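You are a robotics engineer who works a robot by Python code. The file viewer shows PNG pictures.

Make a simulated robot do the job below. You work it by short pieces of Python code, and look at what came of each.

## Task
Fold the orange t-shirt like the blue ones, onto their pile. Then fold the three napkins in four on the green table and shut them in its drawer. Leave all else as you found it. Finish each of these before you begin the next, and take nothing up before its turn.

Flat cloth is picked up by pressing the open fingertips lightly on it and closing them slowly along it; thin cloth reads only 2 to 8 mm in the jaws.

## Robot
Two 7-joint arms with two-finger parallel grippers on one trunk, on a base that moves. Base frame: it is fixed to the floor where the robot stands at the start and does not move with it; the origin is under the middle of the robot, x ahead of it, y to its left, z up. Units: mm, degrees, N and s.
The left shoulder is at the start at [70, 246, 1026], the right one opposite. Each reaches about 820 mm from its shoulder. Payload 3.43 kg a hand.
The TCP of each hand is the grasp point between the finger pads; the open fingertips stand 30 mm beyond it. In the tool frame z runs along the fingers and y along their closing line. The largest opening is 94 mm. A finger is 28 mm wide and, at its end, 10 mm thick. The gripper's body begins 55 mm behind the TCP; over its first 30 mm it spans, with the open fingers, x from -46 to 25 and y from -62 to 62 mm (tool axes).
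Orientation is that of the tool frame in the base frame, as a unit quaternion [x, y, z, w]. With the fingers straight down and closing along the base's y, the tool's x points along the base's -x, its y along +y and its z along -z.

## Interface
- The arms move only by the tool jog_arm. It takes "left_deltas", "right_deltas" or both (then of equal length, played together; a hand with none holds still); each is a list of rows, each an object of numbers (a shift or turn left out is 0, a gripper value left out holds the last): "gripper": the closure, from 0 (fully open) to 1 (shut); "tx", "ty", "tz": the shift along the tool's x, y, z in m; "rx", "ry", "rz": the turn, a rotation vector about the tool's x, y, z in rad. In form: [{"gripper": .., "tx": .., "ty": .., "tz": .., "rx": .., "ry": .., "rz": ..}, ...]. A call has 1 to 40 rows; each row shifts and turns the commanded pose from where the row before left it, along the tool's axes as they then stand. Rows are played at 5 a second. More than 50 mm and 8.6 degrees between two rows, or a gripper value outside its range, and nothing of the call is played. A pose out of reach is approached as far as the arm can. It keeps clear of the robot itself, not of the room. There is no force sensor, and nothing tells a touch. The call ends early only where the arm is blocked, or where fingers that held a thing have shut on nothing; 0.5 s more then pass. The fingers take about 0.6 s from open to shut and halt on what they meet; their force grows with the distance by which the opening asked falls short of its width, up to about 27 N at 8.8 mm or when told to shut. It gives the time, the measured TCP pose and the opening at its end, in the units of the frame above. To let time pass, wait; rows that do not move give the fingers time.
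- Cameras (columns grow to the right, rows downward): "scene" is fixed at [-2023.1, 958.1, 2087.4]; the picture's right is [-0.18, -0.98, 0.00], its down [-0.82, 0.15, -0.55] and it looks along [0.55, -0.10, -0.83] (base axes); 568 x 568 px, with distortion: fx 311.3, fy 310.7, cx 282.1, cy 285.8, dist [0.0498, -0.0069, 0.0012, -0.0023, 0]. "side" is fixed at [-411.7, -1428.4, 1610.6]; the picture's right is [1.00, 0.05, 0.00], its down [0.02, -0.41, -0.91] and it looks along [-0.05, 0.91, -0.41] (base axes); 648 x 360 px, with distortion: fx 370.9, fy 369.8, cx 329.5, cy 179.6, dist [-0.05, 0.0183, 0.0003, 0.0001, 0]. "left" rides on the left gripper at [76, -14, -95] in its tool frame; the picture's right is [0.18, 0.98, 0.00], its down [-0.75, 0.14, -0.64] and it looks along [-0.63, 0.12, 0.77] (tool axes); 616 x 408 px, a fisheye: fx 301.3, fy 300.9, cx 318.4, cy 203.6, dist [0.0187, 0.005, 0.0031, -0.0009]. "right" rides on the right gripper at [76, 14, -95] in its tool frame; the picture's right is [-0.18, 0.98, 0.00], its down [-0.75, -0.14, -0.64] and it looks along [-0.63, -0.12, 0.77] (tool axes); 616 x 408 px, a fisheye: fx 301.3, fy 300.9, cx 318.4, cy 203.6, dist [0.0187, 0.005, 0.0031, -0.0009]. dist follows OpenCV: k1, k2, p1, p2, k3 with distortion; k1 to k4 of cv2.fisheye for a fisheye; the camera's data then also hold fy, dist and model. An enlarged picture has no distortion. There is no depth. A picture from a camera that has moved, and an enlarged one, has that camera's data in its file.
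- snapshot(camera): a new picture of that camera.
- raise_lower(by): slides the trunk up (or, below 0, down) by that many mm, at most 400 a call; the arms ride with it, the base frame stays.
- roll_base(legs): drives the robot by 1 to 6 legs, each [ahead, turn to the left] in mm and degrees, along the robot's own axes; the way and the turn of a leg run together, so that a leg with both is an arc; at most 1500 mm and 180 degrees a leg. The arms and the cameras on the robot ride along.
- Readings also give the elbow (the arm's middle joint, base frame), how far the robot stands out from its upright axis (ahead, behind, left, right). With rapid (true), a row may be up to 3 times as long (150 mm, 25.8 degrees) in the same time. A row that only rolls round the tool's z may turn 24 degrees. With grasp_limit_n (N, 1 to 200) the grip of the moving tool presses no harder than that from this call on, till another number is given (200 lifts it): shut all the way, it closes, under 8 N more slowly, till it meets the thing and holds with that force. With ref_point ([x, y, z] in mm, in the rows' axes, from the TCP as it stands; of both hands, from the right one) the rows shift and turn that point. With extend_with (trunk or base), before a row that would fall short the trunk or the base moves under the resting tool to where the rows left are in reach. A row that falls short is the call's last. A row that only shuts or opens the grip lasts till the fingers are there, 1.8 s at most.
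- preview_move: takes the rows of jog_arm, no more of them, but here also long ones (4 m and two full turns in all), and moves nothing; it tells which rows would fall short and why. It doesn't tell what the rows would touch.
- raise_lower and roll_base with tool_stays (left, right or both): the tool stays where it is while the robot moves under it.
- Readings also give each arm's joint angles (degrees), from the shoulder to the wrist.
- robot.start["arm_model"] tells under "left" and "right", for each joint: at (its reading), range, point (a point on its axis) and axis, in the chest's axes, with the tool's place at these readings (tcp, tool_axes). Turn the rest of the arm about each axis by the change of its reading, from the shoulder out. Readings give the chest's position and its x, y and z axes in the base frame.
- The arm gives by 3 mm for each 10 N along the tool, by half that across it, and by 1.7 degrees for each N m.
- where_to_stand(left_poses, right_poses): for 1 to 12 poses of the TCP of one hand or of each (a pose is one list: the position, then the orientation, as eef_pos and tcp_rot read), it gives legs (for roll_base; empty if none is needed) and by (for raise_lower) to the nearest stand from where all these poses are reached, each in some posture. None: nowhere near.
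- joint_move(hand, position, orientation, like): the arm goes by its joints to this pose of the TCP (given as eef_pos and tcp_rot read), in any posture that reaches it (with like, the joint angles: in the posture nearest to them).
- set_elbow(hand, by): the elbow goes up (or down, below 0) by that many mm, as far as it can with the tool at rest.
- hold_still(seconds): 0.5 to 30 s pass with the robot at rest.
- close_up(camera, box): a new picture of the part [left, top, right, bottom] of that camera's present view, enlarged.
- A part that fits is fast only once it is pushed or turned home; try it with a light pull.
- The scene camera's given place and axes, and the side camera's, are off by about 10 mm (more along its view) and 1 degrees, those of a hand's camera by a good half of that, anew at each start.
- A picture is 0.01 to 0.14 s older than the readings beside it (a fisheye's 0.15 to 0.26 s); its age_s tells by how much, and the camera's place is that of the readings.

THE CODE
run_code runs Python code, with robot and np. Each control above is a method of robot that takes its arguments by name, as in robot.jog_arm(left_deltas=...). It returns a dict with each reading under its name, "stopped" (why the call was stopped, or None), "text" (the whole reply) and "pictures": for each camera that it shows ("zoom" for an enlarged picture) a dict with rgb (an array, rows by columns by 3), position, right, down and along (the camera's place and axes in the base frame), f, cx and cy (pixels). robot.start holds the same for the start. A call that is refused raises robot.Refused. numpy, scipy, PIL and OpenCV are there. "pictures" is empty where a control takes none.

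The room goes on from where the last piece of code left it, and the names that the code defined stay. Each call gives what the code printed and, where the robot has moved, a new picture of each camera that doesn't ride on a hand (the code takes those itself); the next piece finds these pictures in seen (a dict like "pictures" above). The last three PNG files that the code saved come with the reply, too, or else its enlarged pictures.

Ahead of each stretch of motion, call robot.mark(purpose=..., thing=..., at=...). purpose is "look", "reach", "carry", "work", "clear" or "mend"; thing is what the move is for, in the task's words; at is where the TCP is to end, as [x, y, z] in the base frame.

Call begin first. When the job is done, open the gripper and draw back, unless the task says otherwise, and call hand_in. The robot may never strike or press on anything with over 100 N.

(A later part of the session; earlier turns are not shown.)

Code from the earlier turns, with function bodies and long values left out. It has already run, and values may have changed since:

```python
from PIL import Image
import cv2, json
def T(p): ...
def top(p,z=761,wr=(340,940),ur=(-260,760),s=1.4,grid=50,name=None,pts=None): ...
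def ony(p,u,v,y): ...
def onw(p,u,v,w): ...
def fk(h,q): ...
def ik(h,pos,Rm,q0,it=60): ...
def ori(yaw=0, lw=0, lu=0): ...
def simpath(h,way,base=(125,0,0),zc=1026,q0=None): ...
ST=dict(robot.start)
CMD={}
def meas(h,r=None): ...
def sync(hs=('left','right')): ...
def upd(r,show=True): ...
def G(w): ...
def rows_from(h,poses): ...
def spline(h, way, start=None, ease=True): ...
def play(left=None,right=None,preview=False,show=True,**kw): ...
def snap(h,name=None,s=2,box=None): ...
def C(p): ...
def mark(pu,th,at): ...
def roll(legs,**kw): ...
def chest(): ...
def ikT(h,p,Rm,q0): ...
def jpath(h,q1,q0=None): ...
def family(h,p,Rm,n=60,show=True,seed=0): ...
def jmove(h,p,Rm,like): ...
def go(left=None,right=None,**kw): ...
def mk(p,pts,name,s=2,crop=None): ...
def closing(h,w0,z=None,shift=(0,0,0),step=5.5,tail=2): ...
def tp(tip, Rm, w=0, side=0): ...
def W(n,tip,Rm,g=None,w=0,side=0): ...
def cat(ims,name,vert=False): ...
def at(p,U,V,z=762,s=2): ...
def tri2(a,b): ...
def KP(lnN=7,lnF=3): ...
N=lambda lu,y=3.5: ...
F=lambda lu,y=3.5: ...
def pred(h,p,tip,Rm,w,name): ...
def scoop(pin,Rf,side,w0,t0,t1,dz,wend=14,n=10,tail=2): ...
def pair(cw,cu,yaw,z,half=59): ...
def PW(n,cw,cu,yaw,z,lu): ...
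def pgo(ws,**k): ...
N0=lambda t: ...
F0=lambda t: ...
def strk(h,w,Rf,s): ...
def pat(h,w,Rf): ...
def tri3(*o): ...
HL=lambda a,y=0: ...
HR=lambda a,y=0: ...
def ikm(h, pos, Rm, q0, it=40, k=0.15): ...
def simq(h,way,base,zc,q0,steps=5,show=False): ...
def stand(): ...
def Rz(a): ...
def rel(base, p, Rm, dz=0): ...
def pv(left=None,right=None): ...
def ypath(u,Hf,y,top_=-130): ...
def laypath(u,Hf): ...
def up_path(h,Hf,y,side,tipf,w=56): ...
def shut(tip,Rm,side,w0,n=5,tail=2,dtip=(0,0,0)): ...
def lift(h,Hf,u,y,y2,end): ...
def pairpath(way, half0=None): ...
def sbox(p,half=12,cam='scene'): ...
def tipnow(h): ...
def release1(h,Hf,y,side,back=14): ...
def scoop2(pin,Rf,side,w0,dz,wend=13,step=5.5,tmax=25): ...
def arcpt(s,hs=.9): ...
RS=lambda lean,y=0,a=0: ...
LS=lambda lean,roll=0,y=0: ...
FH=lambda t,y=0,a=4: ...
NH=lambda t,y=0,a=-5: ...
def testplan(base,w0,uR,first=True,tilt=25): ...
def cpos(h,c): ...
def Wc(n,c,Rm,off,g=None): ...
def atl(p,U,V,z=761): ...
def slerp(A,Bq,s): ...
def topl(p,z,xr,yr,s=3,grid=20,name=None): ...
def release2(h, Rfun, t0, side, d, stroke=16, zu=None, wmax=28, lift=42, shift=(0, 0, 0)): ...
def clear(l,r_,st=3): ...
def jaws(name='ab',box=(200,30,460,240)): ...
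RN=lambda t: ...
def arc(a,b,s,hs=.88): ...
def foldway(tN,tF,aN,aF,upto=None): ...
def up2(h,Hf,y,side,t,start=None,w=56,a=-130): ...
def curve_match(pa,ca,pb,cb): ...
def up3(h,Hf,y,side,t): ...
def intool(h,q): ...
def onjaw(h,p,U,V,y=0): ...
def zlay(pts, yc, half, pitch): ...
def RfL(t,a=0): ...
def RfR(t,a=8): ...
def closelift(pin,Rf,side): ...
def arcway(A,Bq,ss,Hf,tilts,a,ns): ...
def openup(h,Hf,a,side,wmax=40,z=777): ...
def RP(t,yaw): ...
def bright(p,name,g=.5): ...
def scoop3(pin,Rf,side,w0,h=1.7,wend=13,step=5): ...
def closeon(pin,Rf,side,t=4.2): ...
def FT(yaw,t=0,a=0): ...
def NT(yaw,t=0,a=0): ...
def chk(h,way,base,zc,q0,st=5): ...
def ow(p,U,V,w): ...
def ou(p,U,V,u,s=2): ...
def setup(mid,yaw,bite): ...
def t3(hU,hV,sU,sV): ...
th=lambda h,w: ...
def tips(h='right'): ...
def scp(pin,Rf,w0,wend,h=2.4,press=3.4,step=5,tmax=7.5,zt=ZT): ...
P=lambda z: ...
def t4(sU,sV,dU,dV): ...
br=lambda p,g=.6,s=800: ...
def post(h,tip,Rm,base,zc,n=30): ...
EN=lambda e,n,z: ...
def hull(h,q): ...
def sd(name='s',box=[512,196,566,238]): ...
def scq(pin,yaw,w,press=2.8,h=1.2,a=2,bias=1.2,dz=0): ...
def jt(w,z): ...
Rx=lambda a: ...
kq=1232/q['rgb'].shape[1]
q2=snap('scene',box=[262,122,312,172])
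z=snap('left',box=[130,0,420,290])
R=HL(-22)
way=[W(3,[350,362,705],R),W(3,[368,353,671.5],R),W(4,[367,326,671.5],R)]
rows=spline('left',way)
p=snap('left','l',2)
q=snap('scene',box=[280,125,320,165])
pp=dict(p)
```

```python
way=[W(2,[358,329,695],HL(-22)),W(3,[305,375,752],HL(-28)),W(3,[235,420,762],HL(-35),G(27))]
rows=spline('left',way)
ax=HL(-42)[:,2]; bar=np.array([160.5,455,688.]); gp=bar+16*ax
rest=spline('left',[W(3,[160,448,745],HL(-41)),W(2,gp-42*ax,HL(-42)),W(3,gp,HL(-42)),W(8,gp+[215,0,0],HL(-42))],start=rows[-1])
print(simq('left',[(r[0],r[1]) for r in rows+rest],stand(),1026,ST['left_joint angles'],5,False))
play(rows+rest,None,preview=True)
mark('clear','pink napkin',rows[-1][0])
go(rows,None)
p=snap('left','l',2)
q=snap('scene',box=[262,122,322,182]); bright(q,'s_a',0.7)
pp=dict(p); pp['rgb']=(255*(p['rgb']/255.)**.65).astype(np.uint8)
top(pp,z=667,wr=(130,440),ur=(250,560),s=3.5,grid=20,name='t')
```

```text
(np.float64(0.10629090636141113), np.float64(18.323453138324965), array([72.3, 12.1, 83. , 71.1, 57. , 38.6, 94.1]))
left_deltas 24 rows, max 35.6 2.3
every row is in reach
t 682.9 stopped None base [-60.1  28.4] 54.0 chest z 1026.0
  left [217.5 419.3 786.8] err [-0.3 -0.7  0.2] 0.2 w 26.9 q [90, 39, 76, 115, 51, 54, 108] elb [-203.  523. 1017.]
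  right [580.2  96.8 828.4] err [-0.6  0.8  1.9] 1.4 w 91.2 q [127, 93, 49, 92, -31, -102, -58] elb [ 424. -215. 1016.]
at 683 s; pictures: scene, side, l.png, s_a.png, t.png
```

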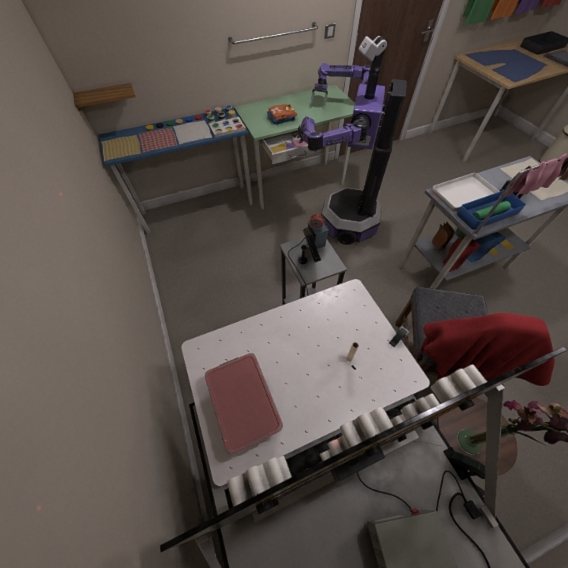

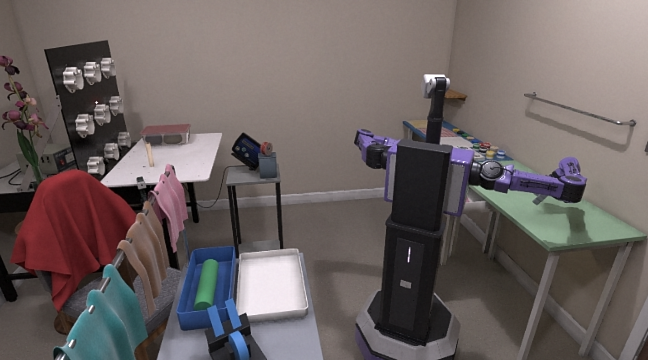

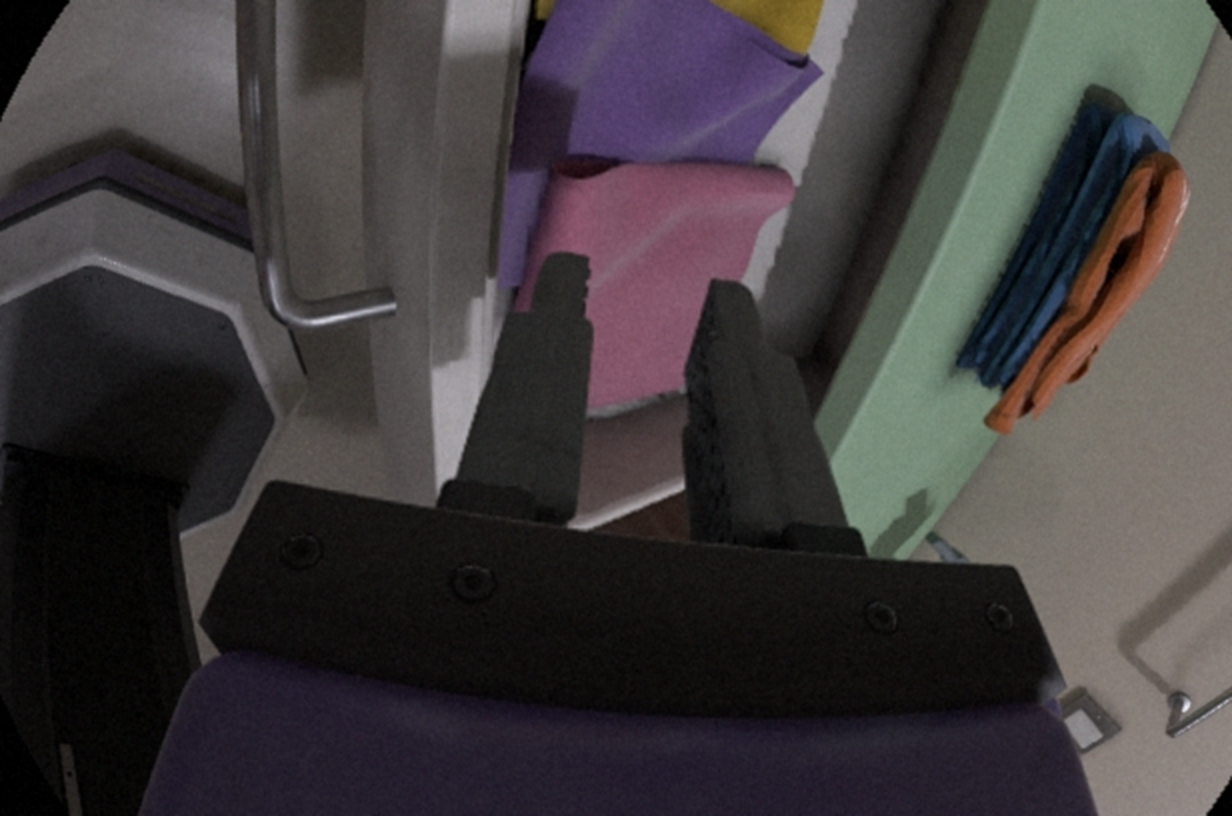

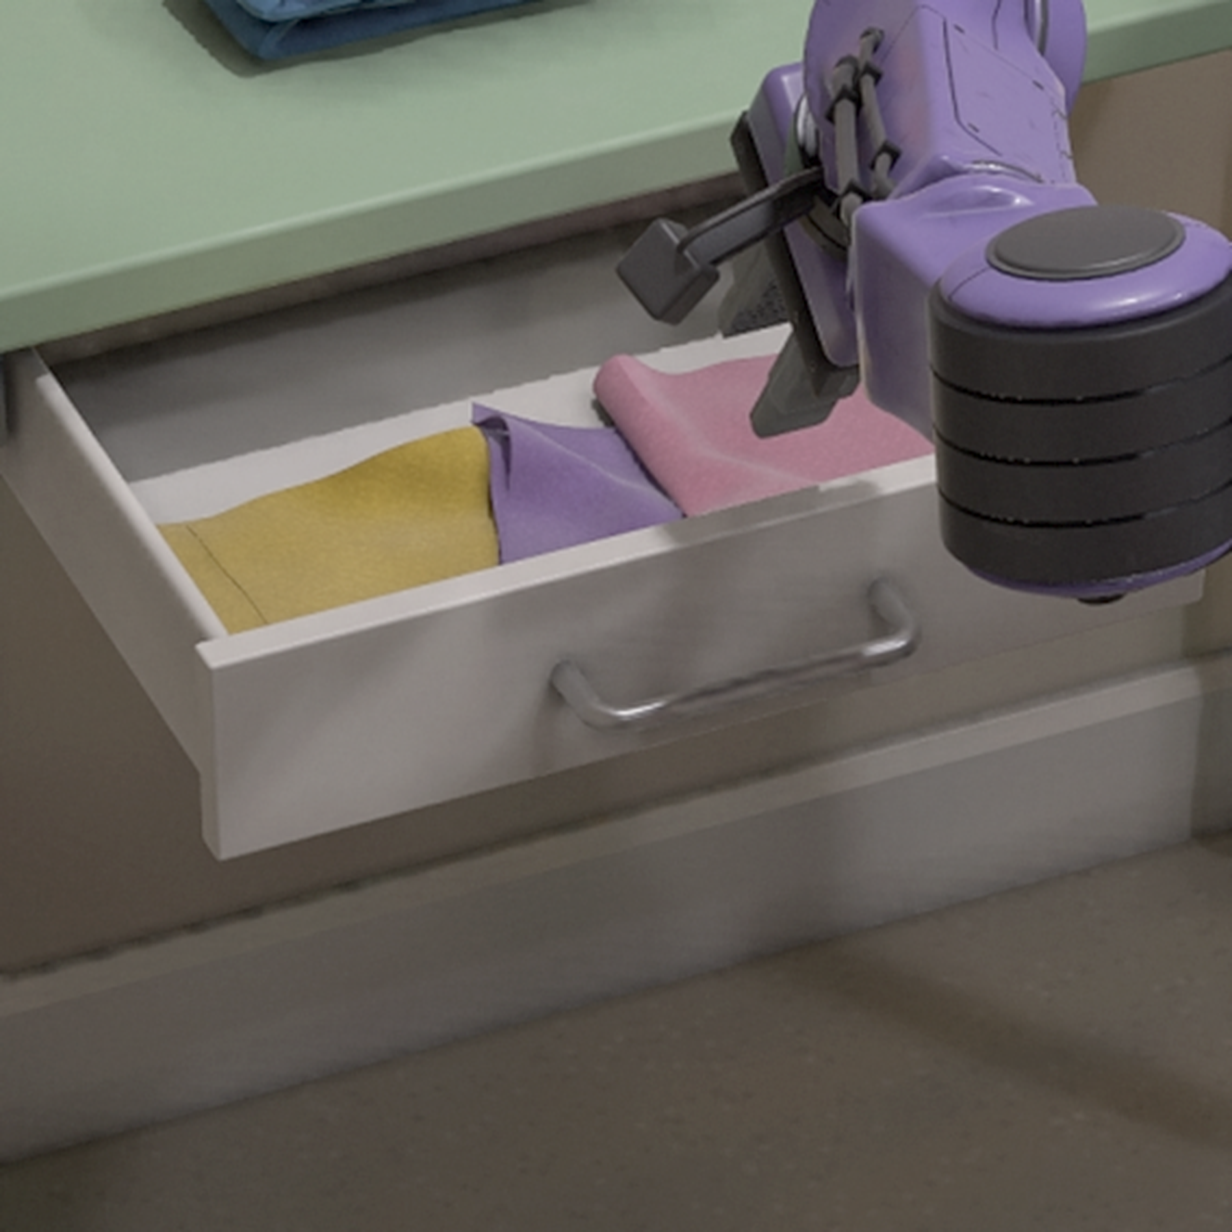

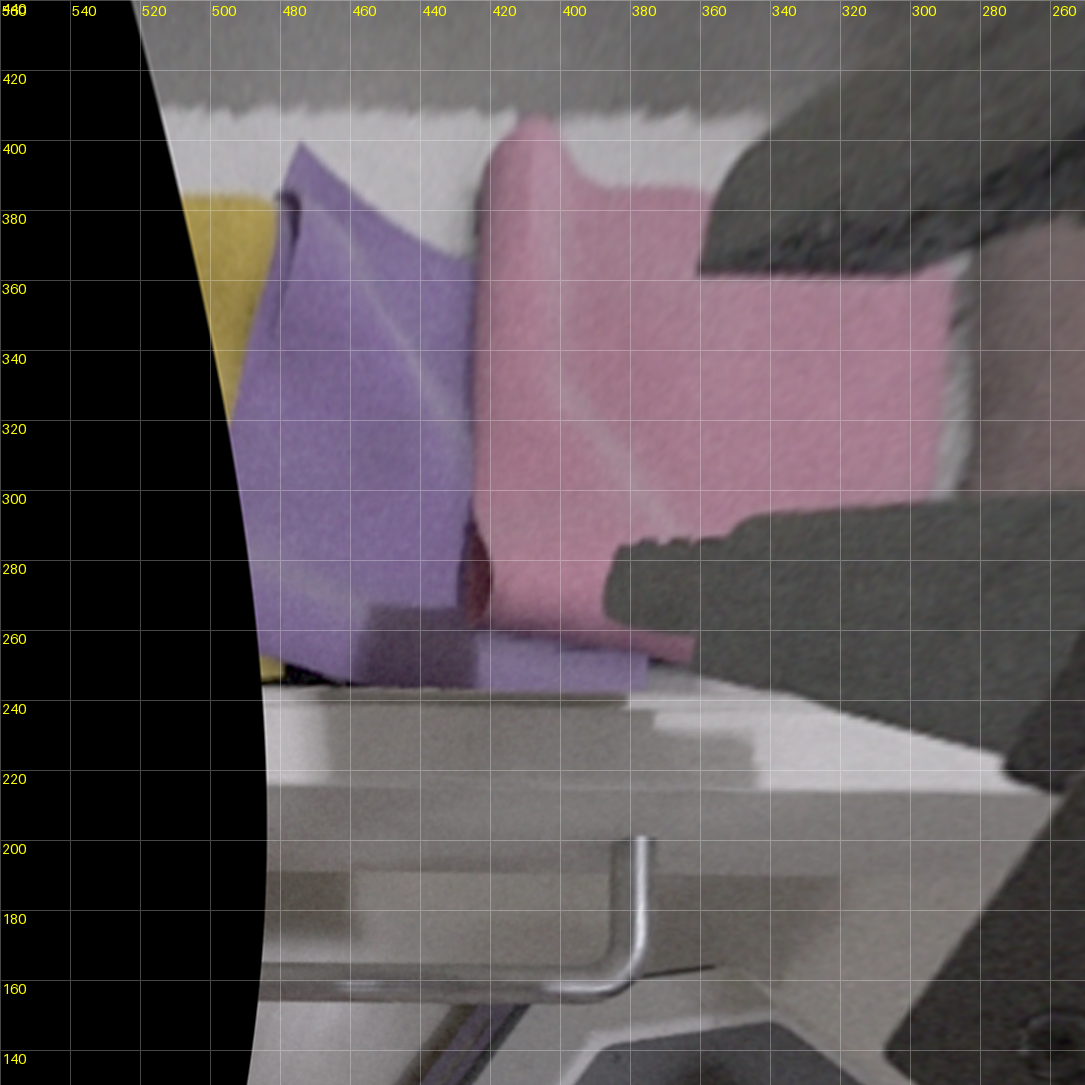

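```python
ax=HL(-42)[:,2]; bar=np.array([160.3,455,688.]); gp=bar+16*ax
rows=spline('left',[W(3,[162,448,747],HL(-41)),W(2,gp-44*ax,HL(-42)),W(3,gp,HL(-42))])
for r in rows: print(np.round(r[0]+30*r[1][:,2]))
mark('reach','drawer handle',rows[-1][0])
go(rows,None)
p=snap('left','l',2)
q=snap('scene',box=[272,130,322,180]); bright(q,'s_a',0.7)
```

```text
[213. 428. 760.]
[184. 440. 755.]
[162. 448. 747.]
[148. 453. 729.]
[142. 455. 709.]
[148. 455. 694.]
[161. 455. 682.]
[171. 455. 676.]
t 685.0 stopped None base [-60.1  28.4] 54.0 chest z 1026.0
  left [150.7 454.7 698.1] err [-0.2 -0.3 -0.3] 0.1 w 26.9 q [76, 53, 72, 117, 38, 34, 112] elb [-280.  511.  971.]
  right [580.   96.9 828.6] err [-0.8  1.   2.1] 1.4 w 91.2 q [127, 93, 49, 92, -32, -102, -58] elb [ 424. -215. 1016.]
at 685 s; pictures: scene, side, l.png, s_a.png
```

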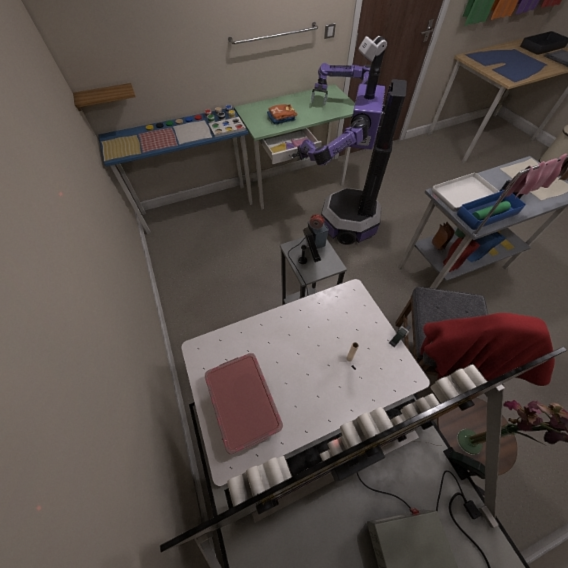

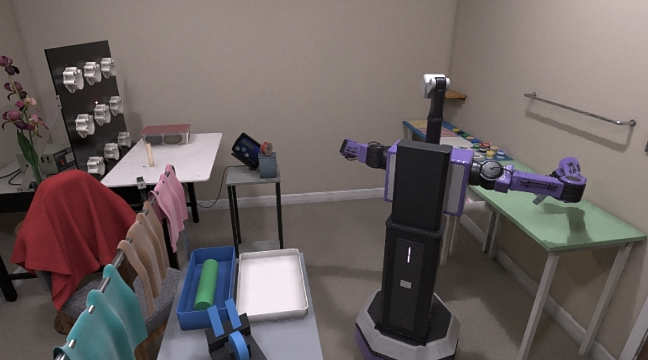

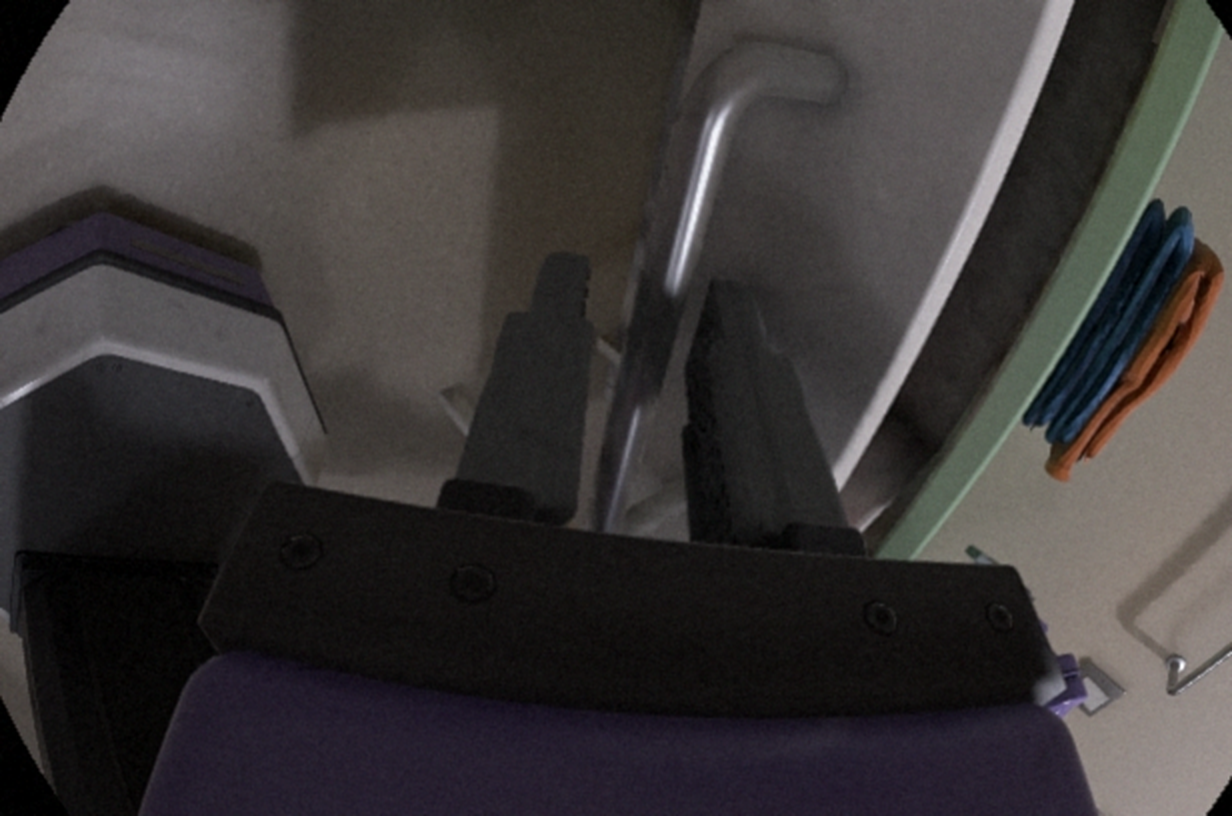

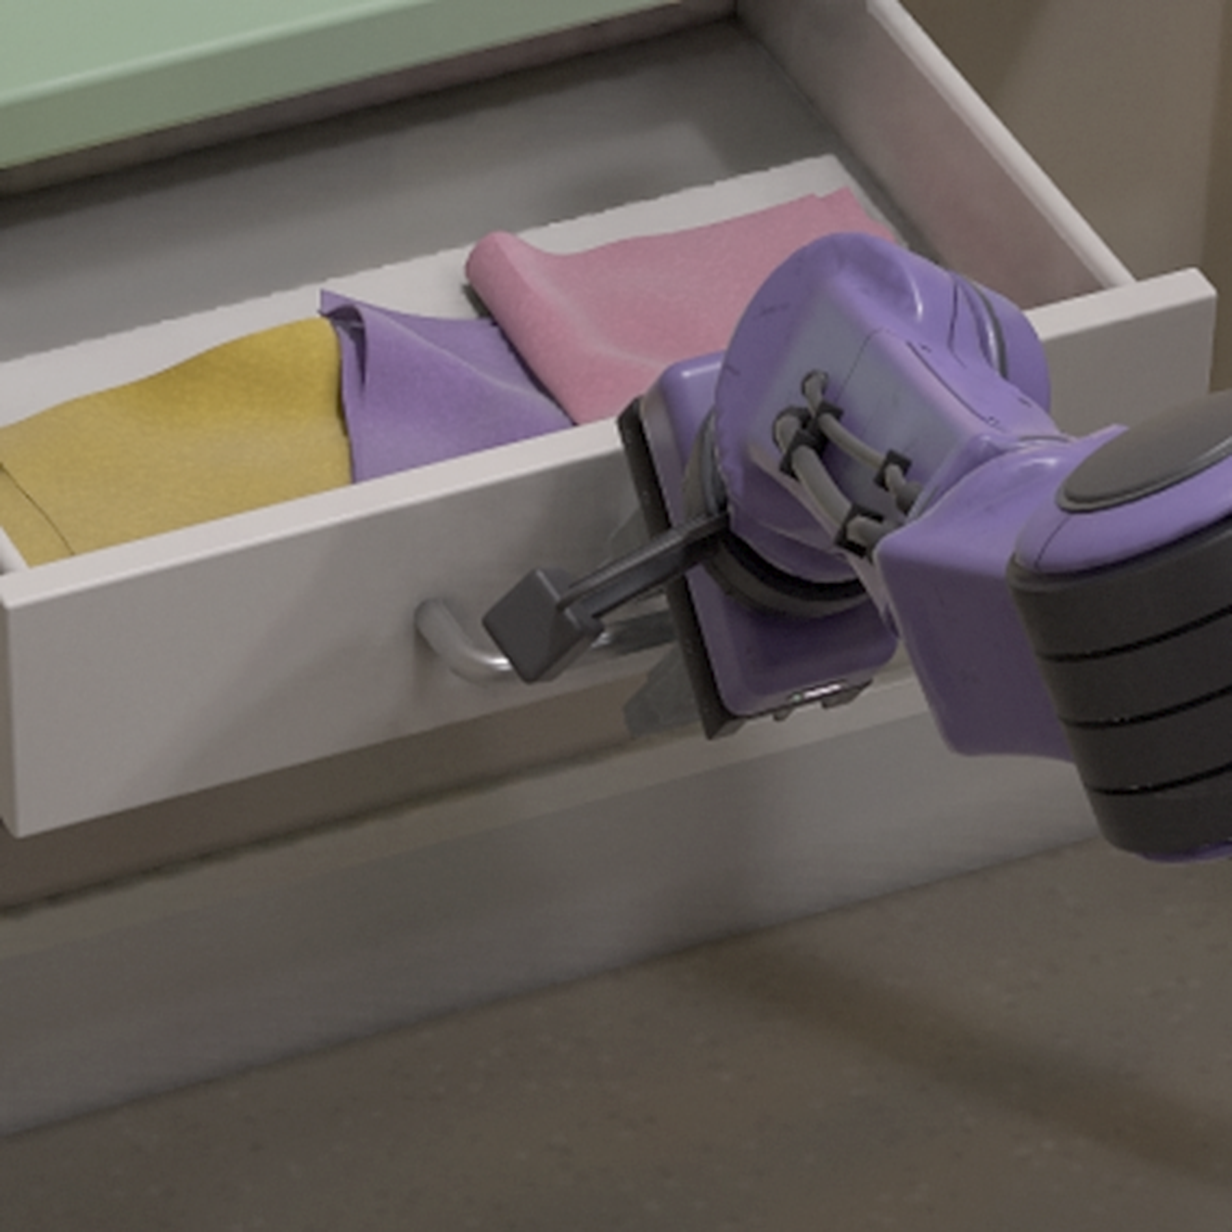

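```python
R=HL(-42)
c=spline('left',[W(3,gp,R,1.0)])
push=spline('left',[W(4,gp+[62,0,0],R),W(5,gp+[180,0,0],R),W(5,gp+[216,0,0],R)],start=c[-1])
print([round(float((r[0]+30*r[1][:,2])[0]-gp[0])) for r in push])
mark('work','drawer',push[-1][0])
go(c+push,None)
p=snap('left','l',2)
q=snap('scene',box=[255,105,325,175]); bright(q,'s_a',0.7)
```

```text
[9, 24, 43, 62, 84, 112, 139, 164, 180, 191, 201, 209, 214, 216]
t 689.5 stopped None base [-60.1  28.4] 54.0 chest z 1026.0
  left [366.1 455.  698.6] err [-0.9  0.   0.2] 0.5 w 9.9 q [76, 11, 77, 71, 62, 35, 97] elb [-77. 475. 952.]
  right [579.8  97.1 828.7] err [-1.   1.1  2.2] 1.4 w 91.2 q [127, 93, 49, 92, -31, -102, -58] elb [ 425. -214. 1016.]
at 689 s; pictures: scene, side, l.png, s_a.png
```

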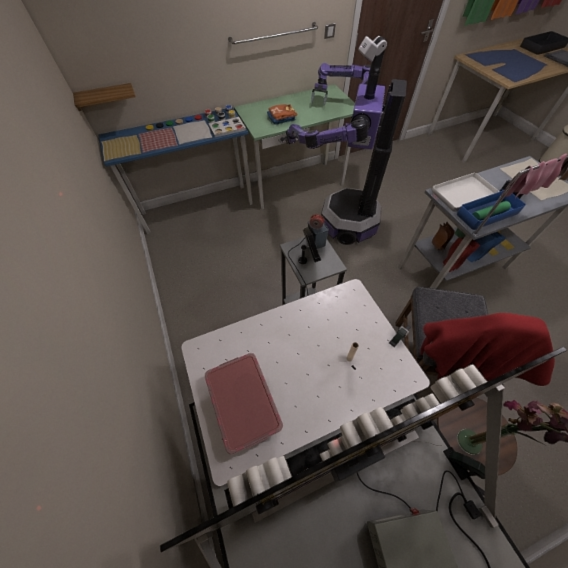

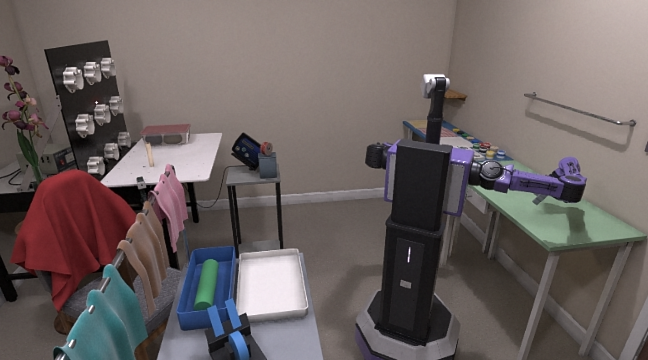

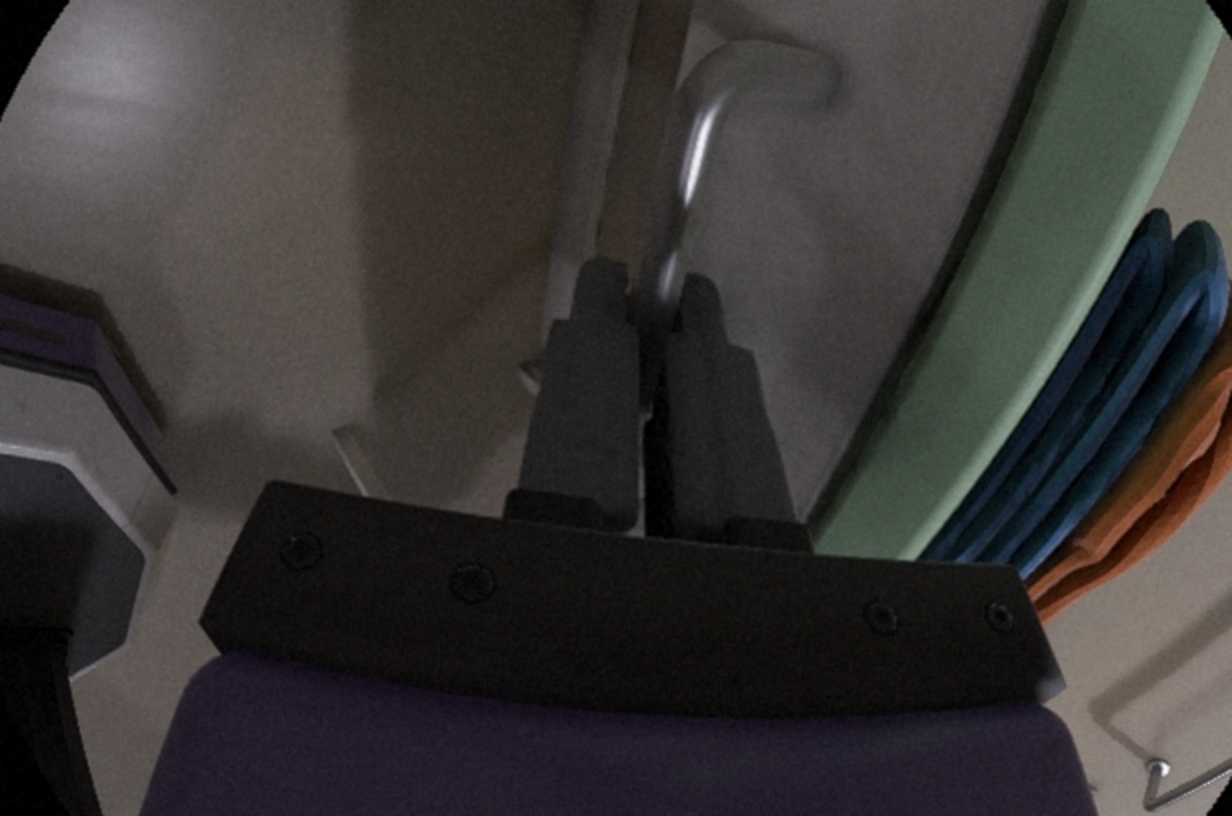

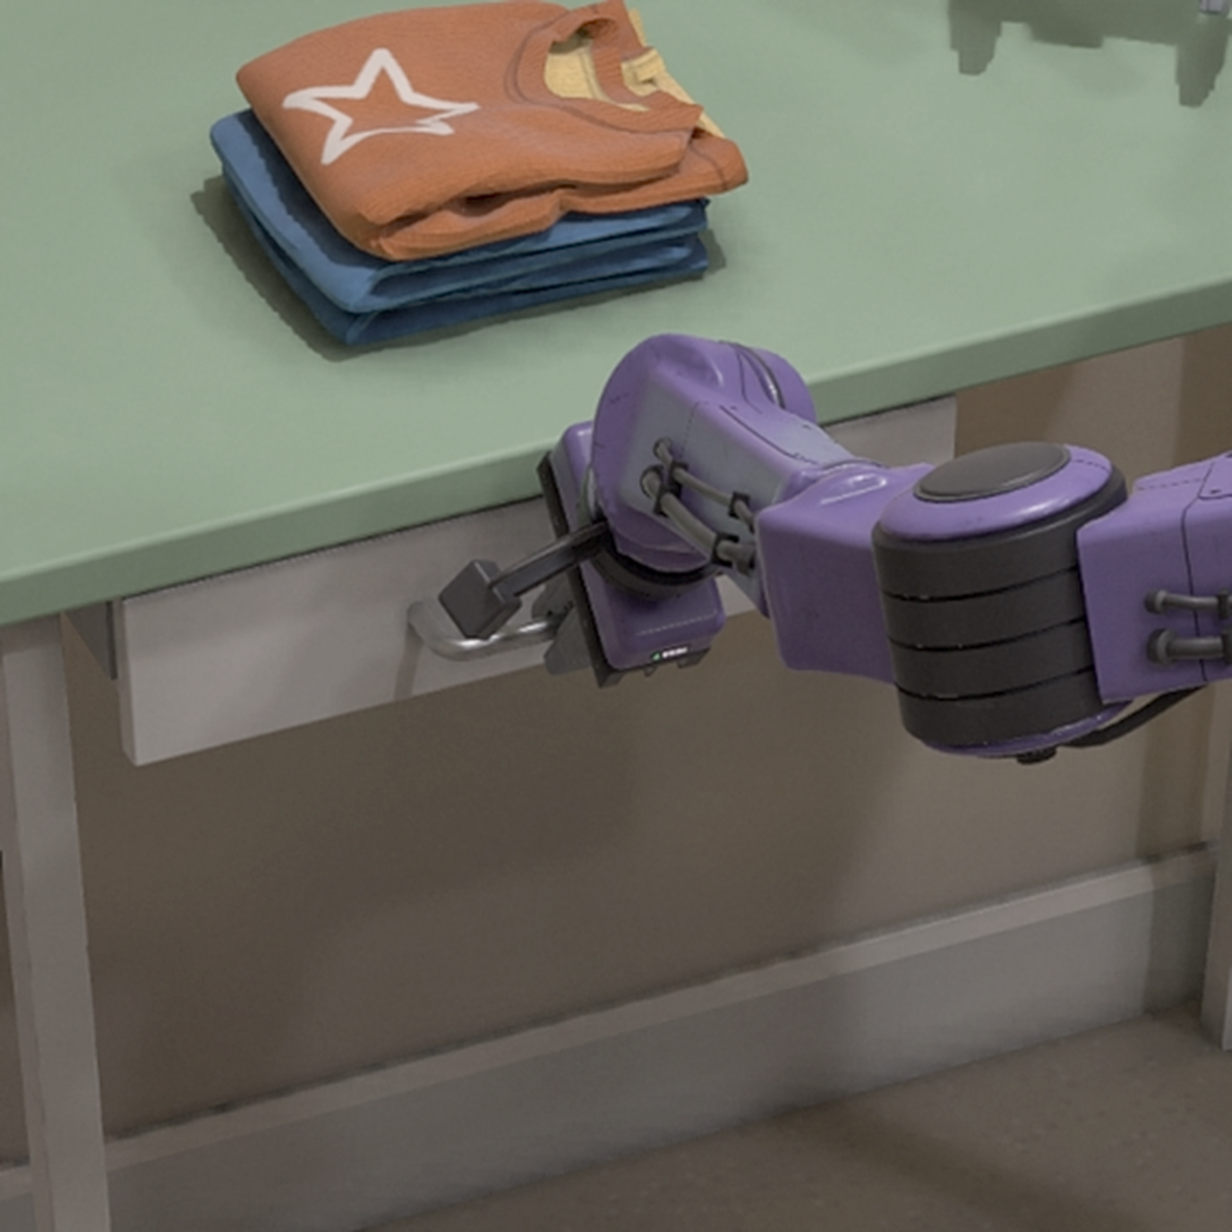

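```python
R=HL(-42); e=gp+[215,0,0]
L=spline('left',[W(2,e,R,G(28)),W(3,e-48*ax,R,G(28)),W(4,[265,450,815],R,0.0)])
Rr=CMD['right'][1]
Rg=spline('right',[W(2,[570,105,800],Rr),W(7,[520,80,890],Rr,0.0)])
play(L,Rg,preview=True)
mark('clear','drawer',L[-1][0])
go(L,Rg)
q=snap('scene',box=[232,80,362,210]); bright(q,'s_a',0.7)
p=snap('left','l',2)
a=robot.start['pictures']['scene']['rgb']; b=snap('scene')['rgb']
def cr(x): return np.array(Image.fromarray(x[70:190,215:365]).resize((900,720),Image.LANCZOS))
Image.fromarray(np.vstack([cr(a),cr(b)])).save('cmp.png')
```

```text
left_deltas 9 rows, max 42.0 0.0
right_deltas 9 rows, max 20.9 0.0
every row is in reach
t 692.3 stopped None base [-60.1  28.4] 54.0 chest z 1026.0
  left [244.7 449.6 836.7] err [-0.3 -0.4 -0.6] 0.3 w 94.1 q [93, 39, 79, 111, 58, 48, 104] elb [-206.  523. 1033.]
  right [530.   69.6 917.8] err [-0.8 -1.4  1.3] 1.5 w 91.2 q [131, 103, 65, 105, -22, -125, -33] elb [ 399. -246.  990.]
at 692 s; pictures: scene, side, s_a.png, l.png, cmp.png
```

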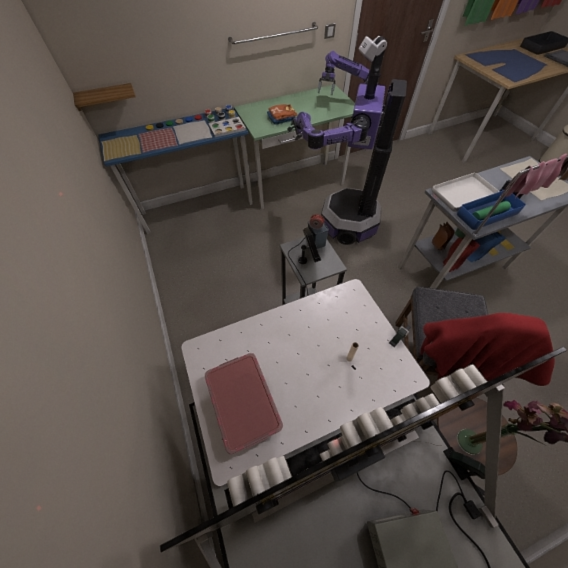

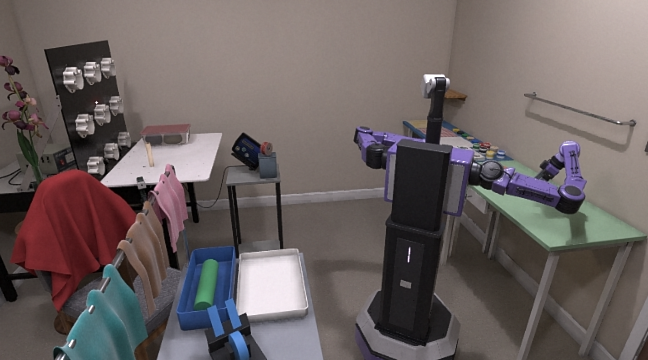

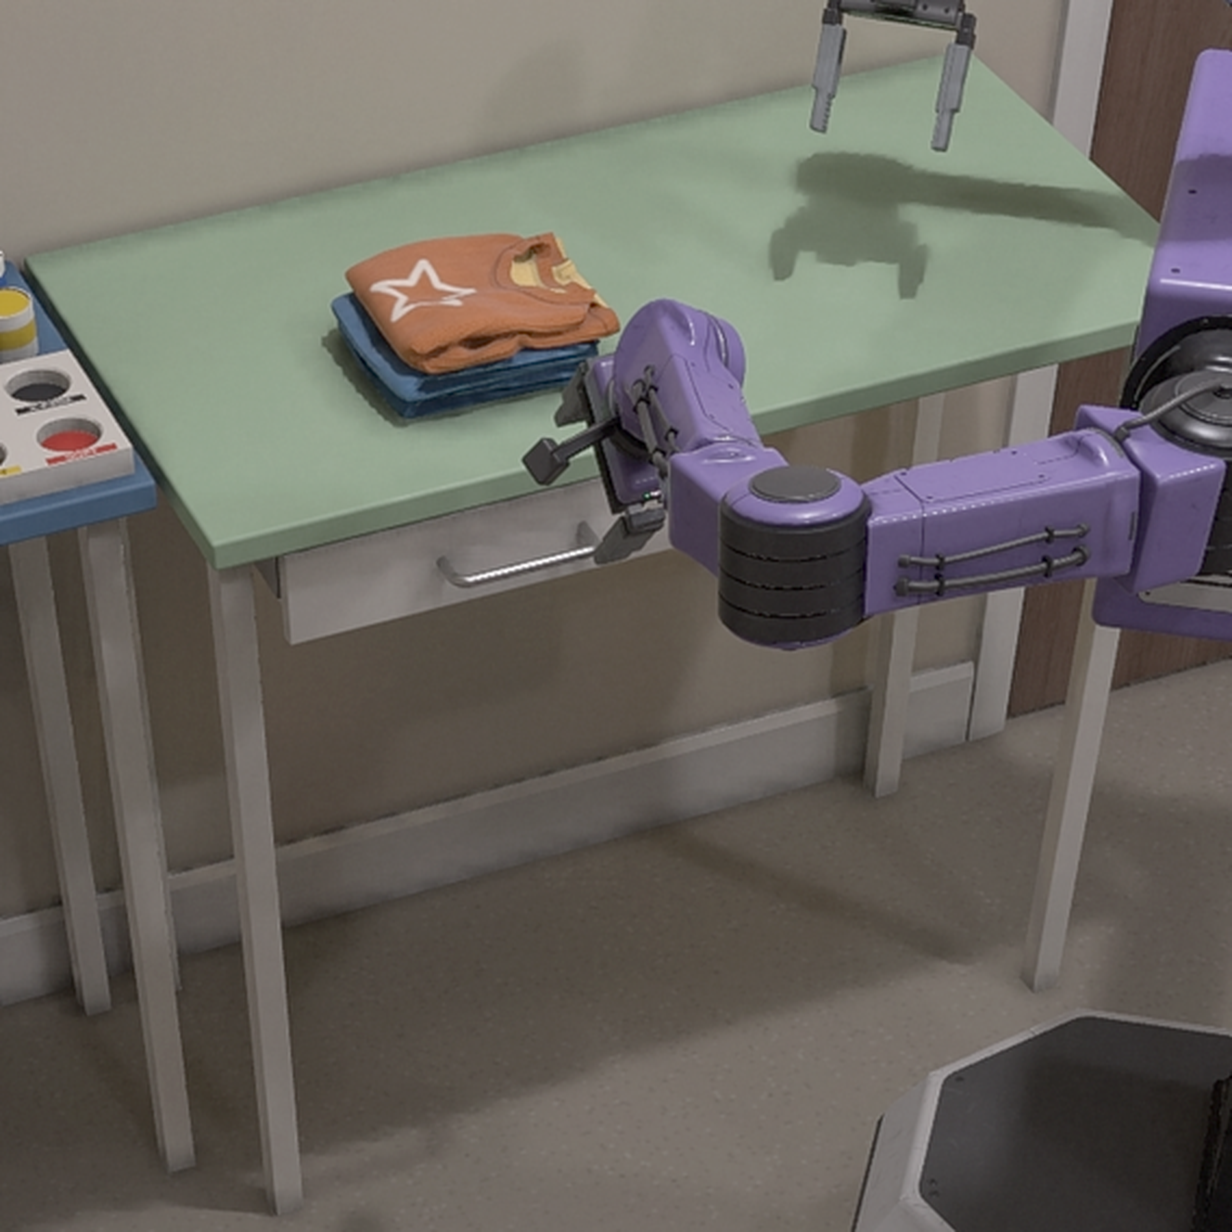

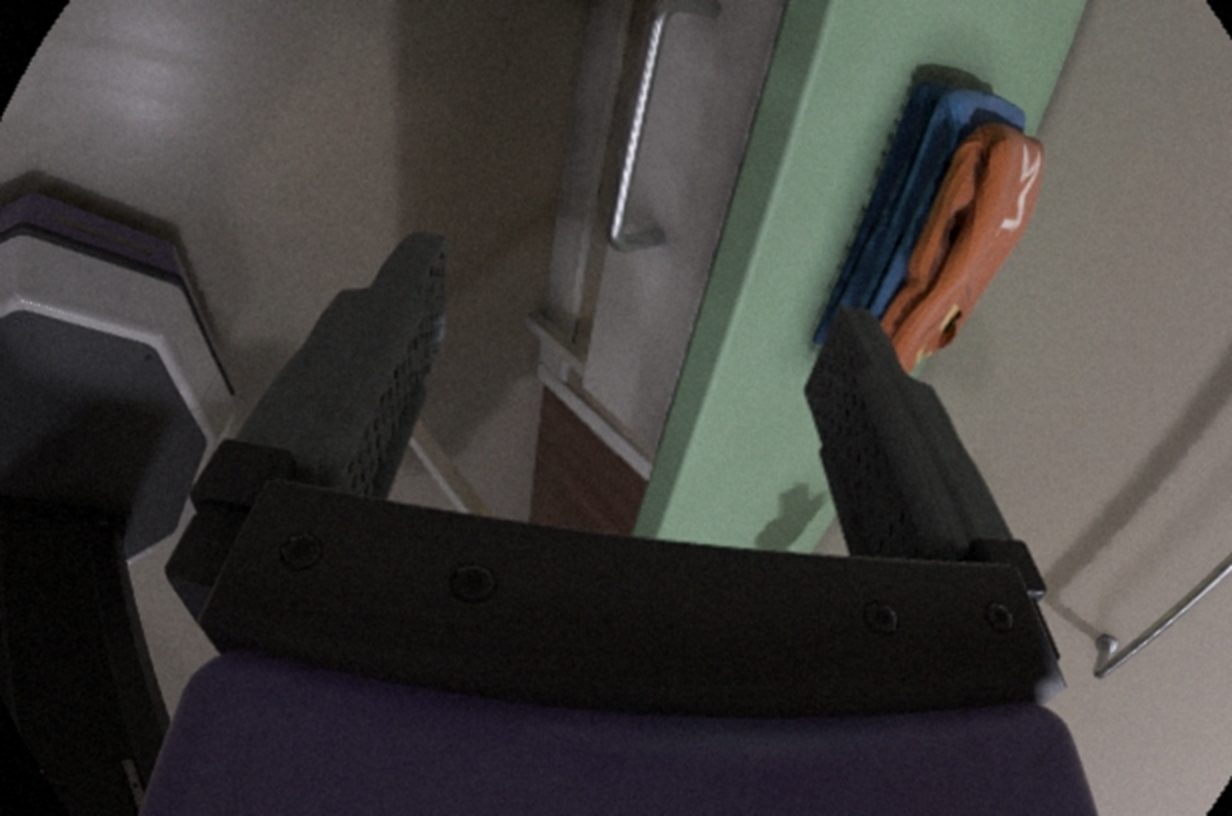

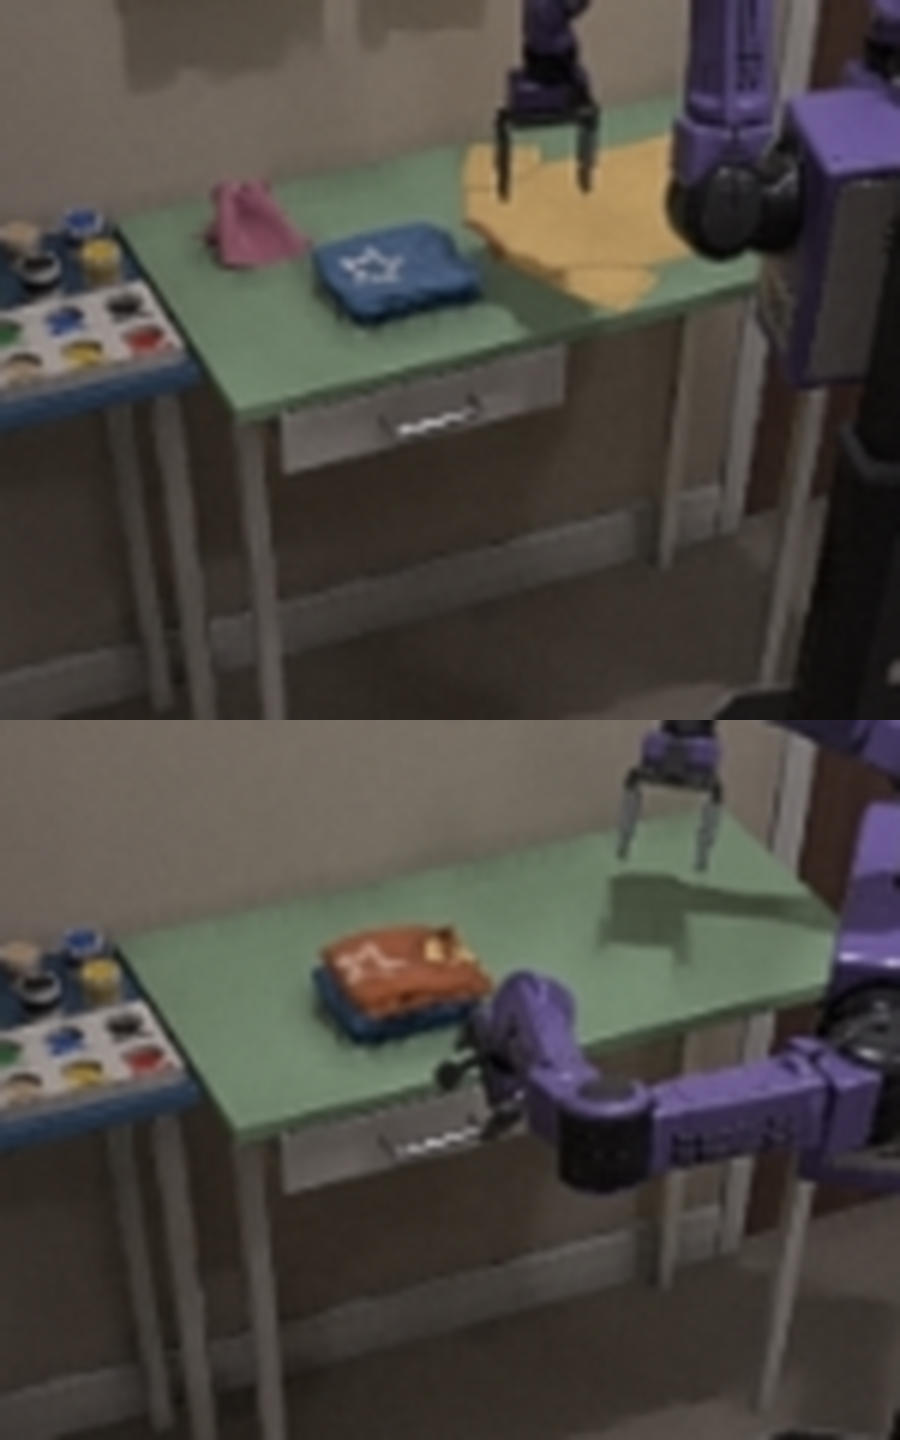

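```python
out=[]
for cam in ['scene','side']:
    a=robot.start['pictures'][cam]['rgb'].astype(np.float32); b=snap(cam)['rgb'].astype(np.float32)
    b2=b*np.median(a)/np.median(b)
    d=np.abs(cv2.GaussianBlur(a,(0,0),1)-cv2.GaussianBlur(b2,(0,0),1)).max(-1)
    d=np.clip(d*5,0,255)[...,None].repeat(3,-1)
    Image.fromarray(np.hstack([a,b,d]).astype(np.uint8)).save('d_'+cam+'.png')
```

```text
at 692 s; pictures: d_scene.png, d_side.png
```

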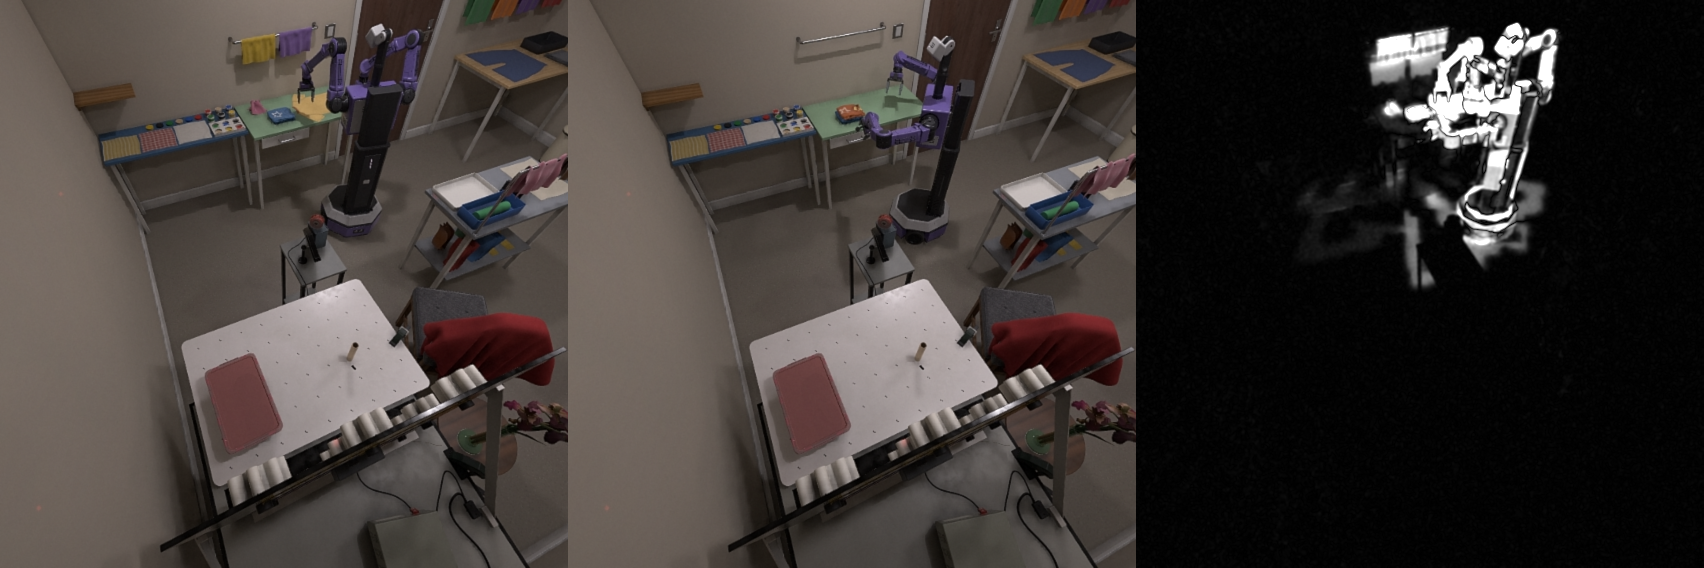

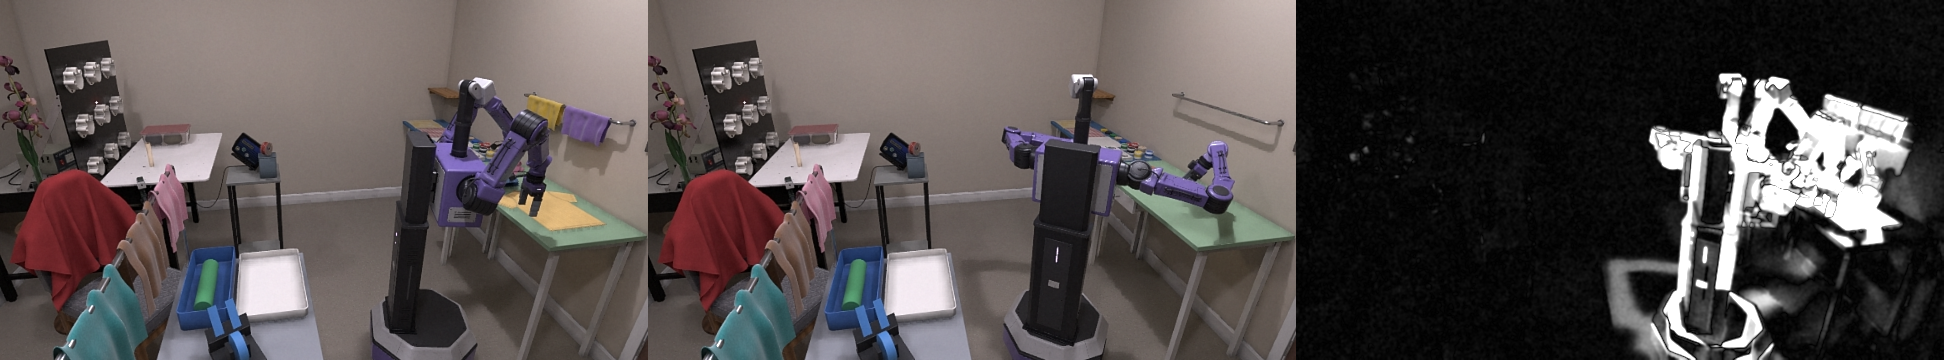

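Request:
hand_in()

```text
Handed in.
```

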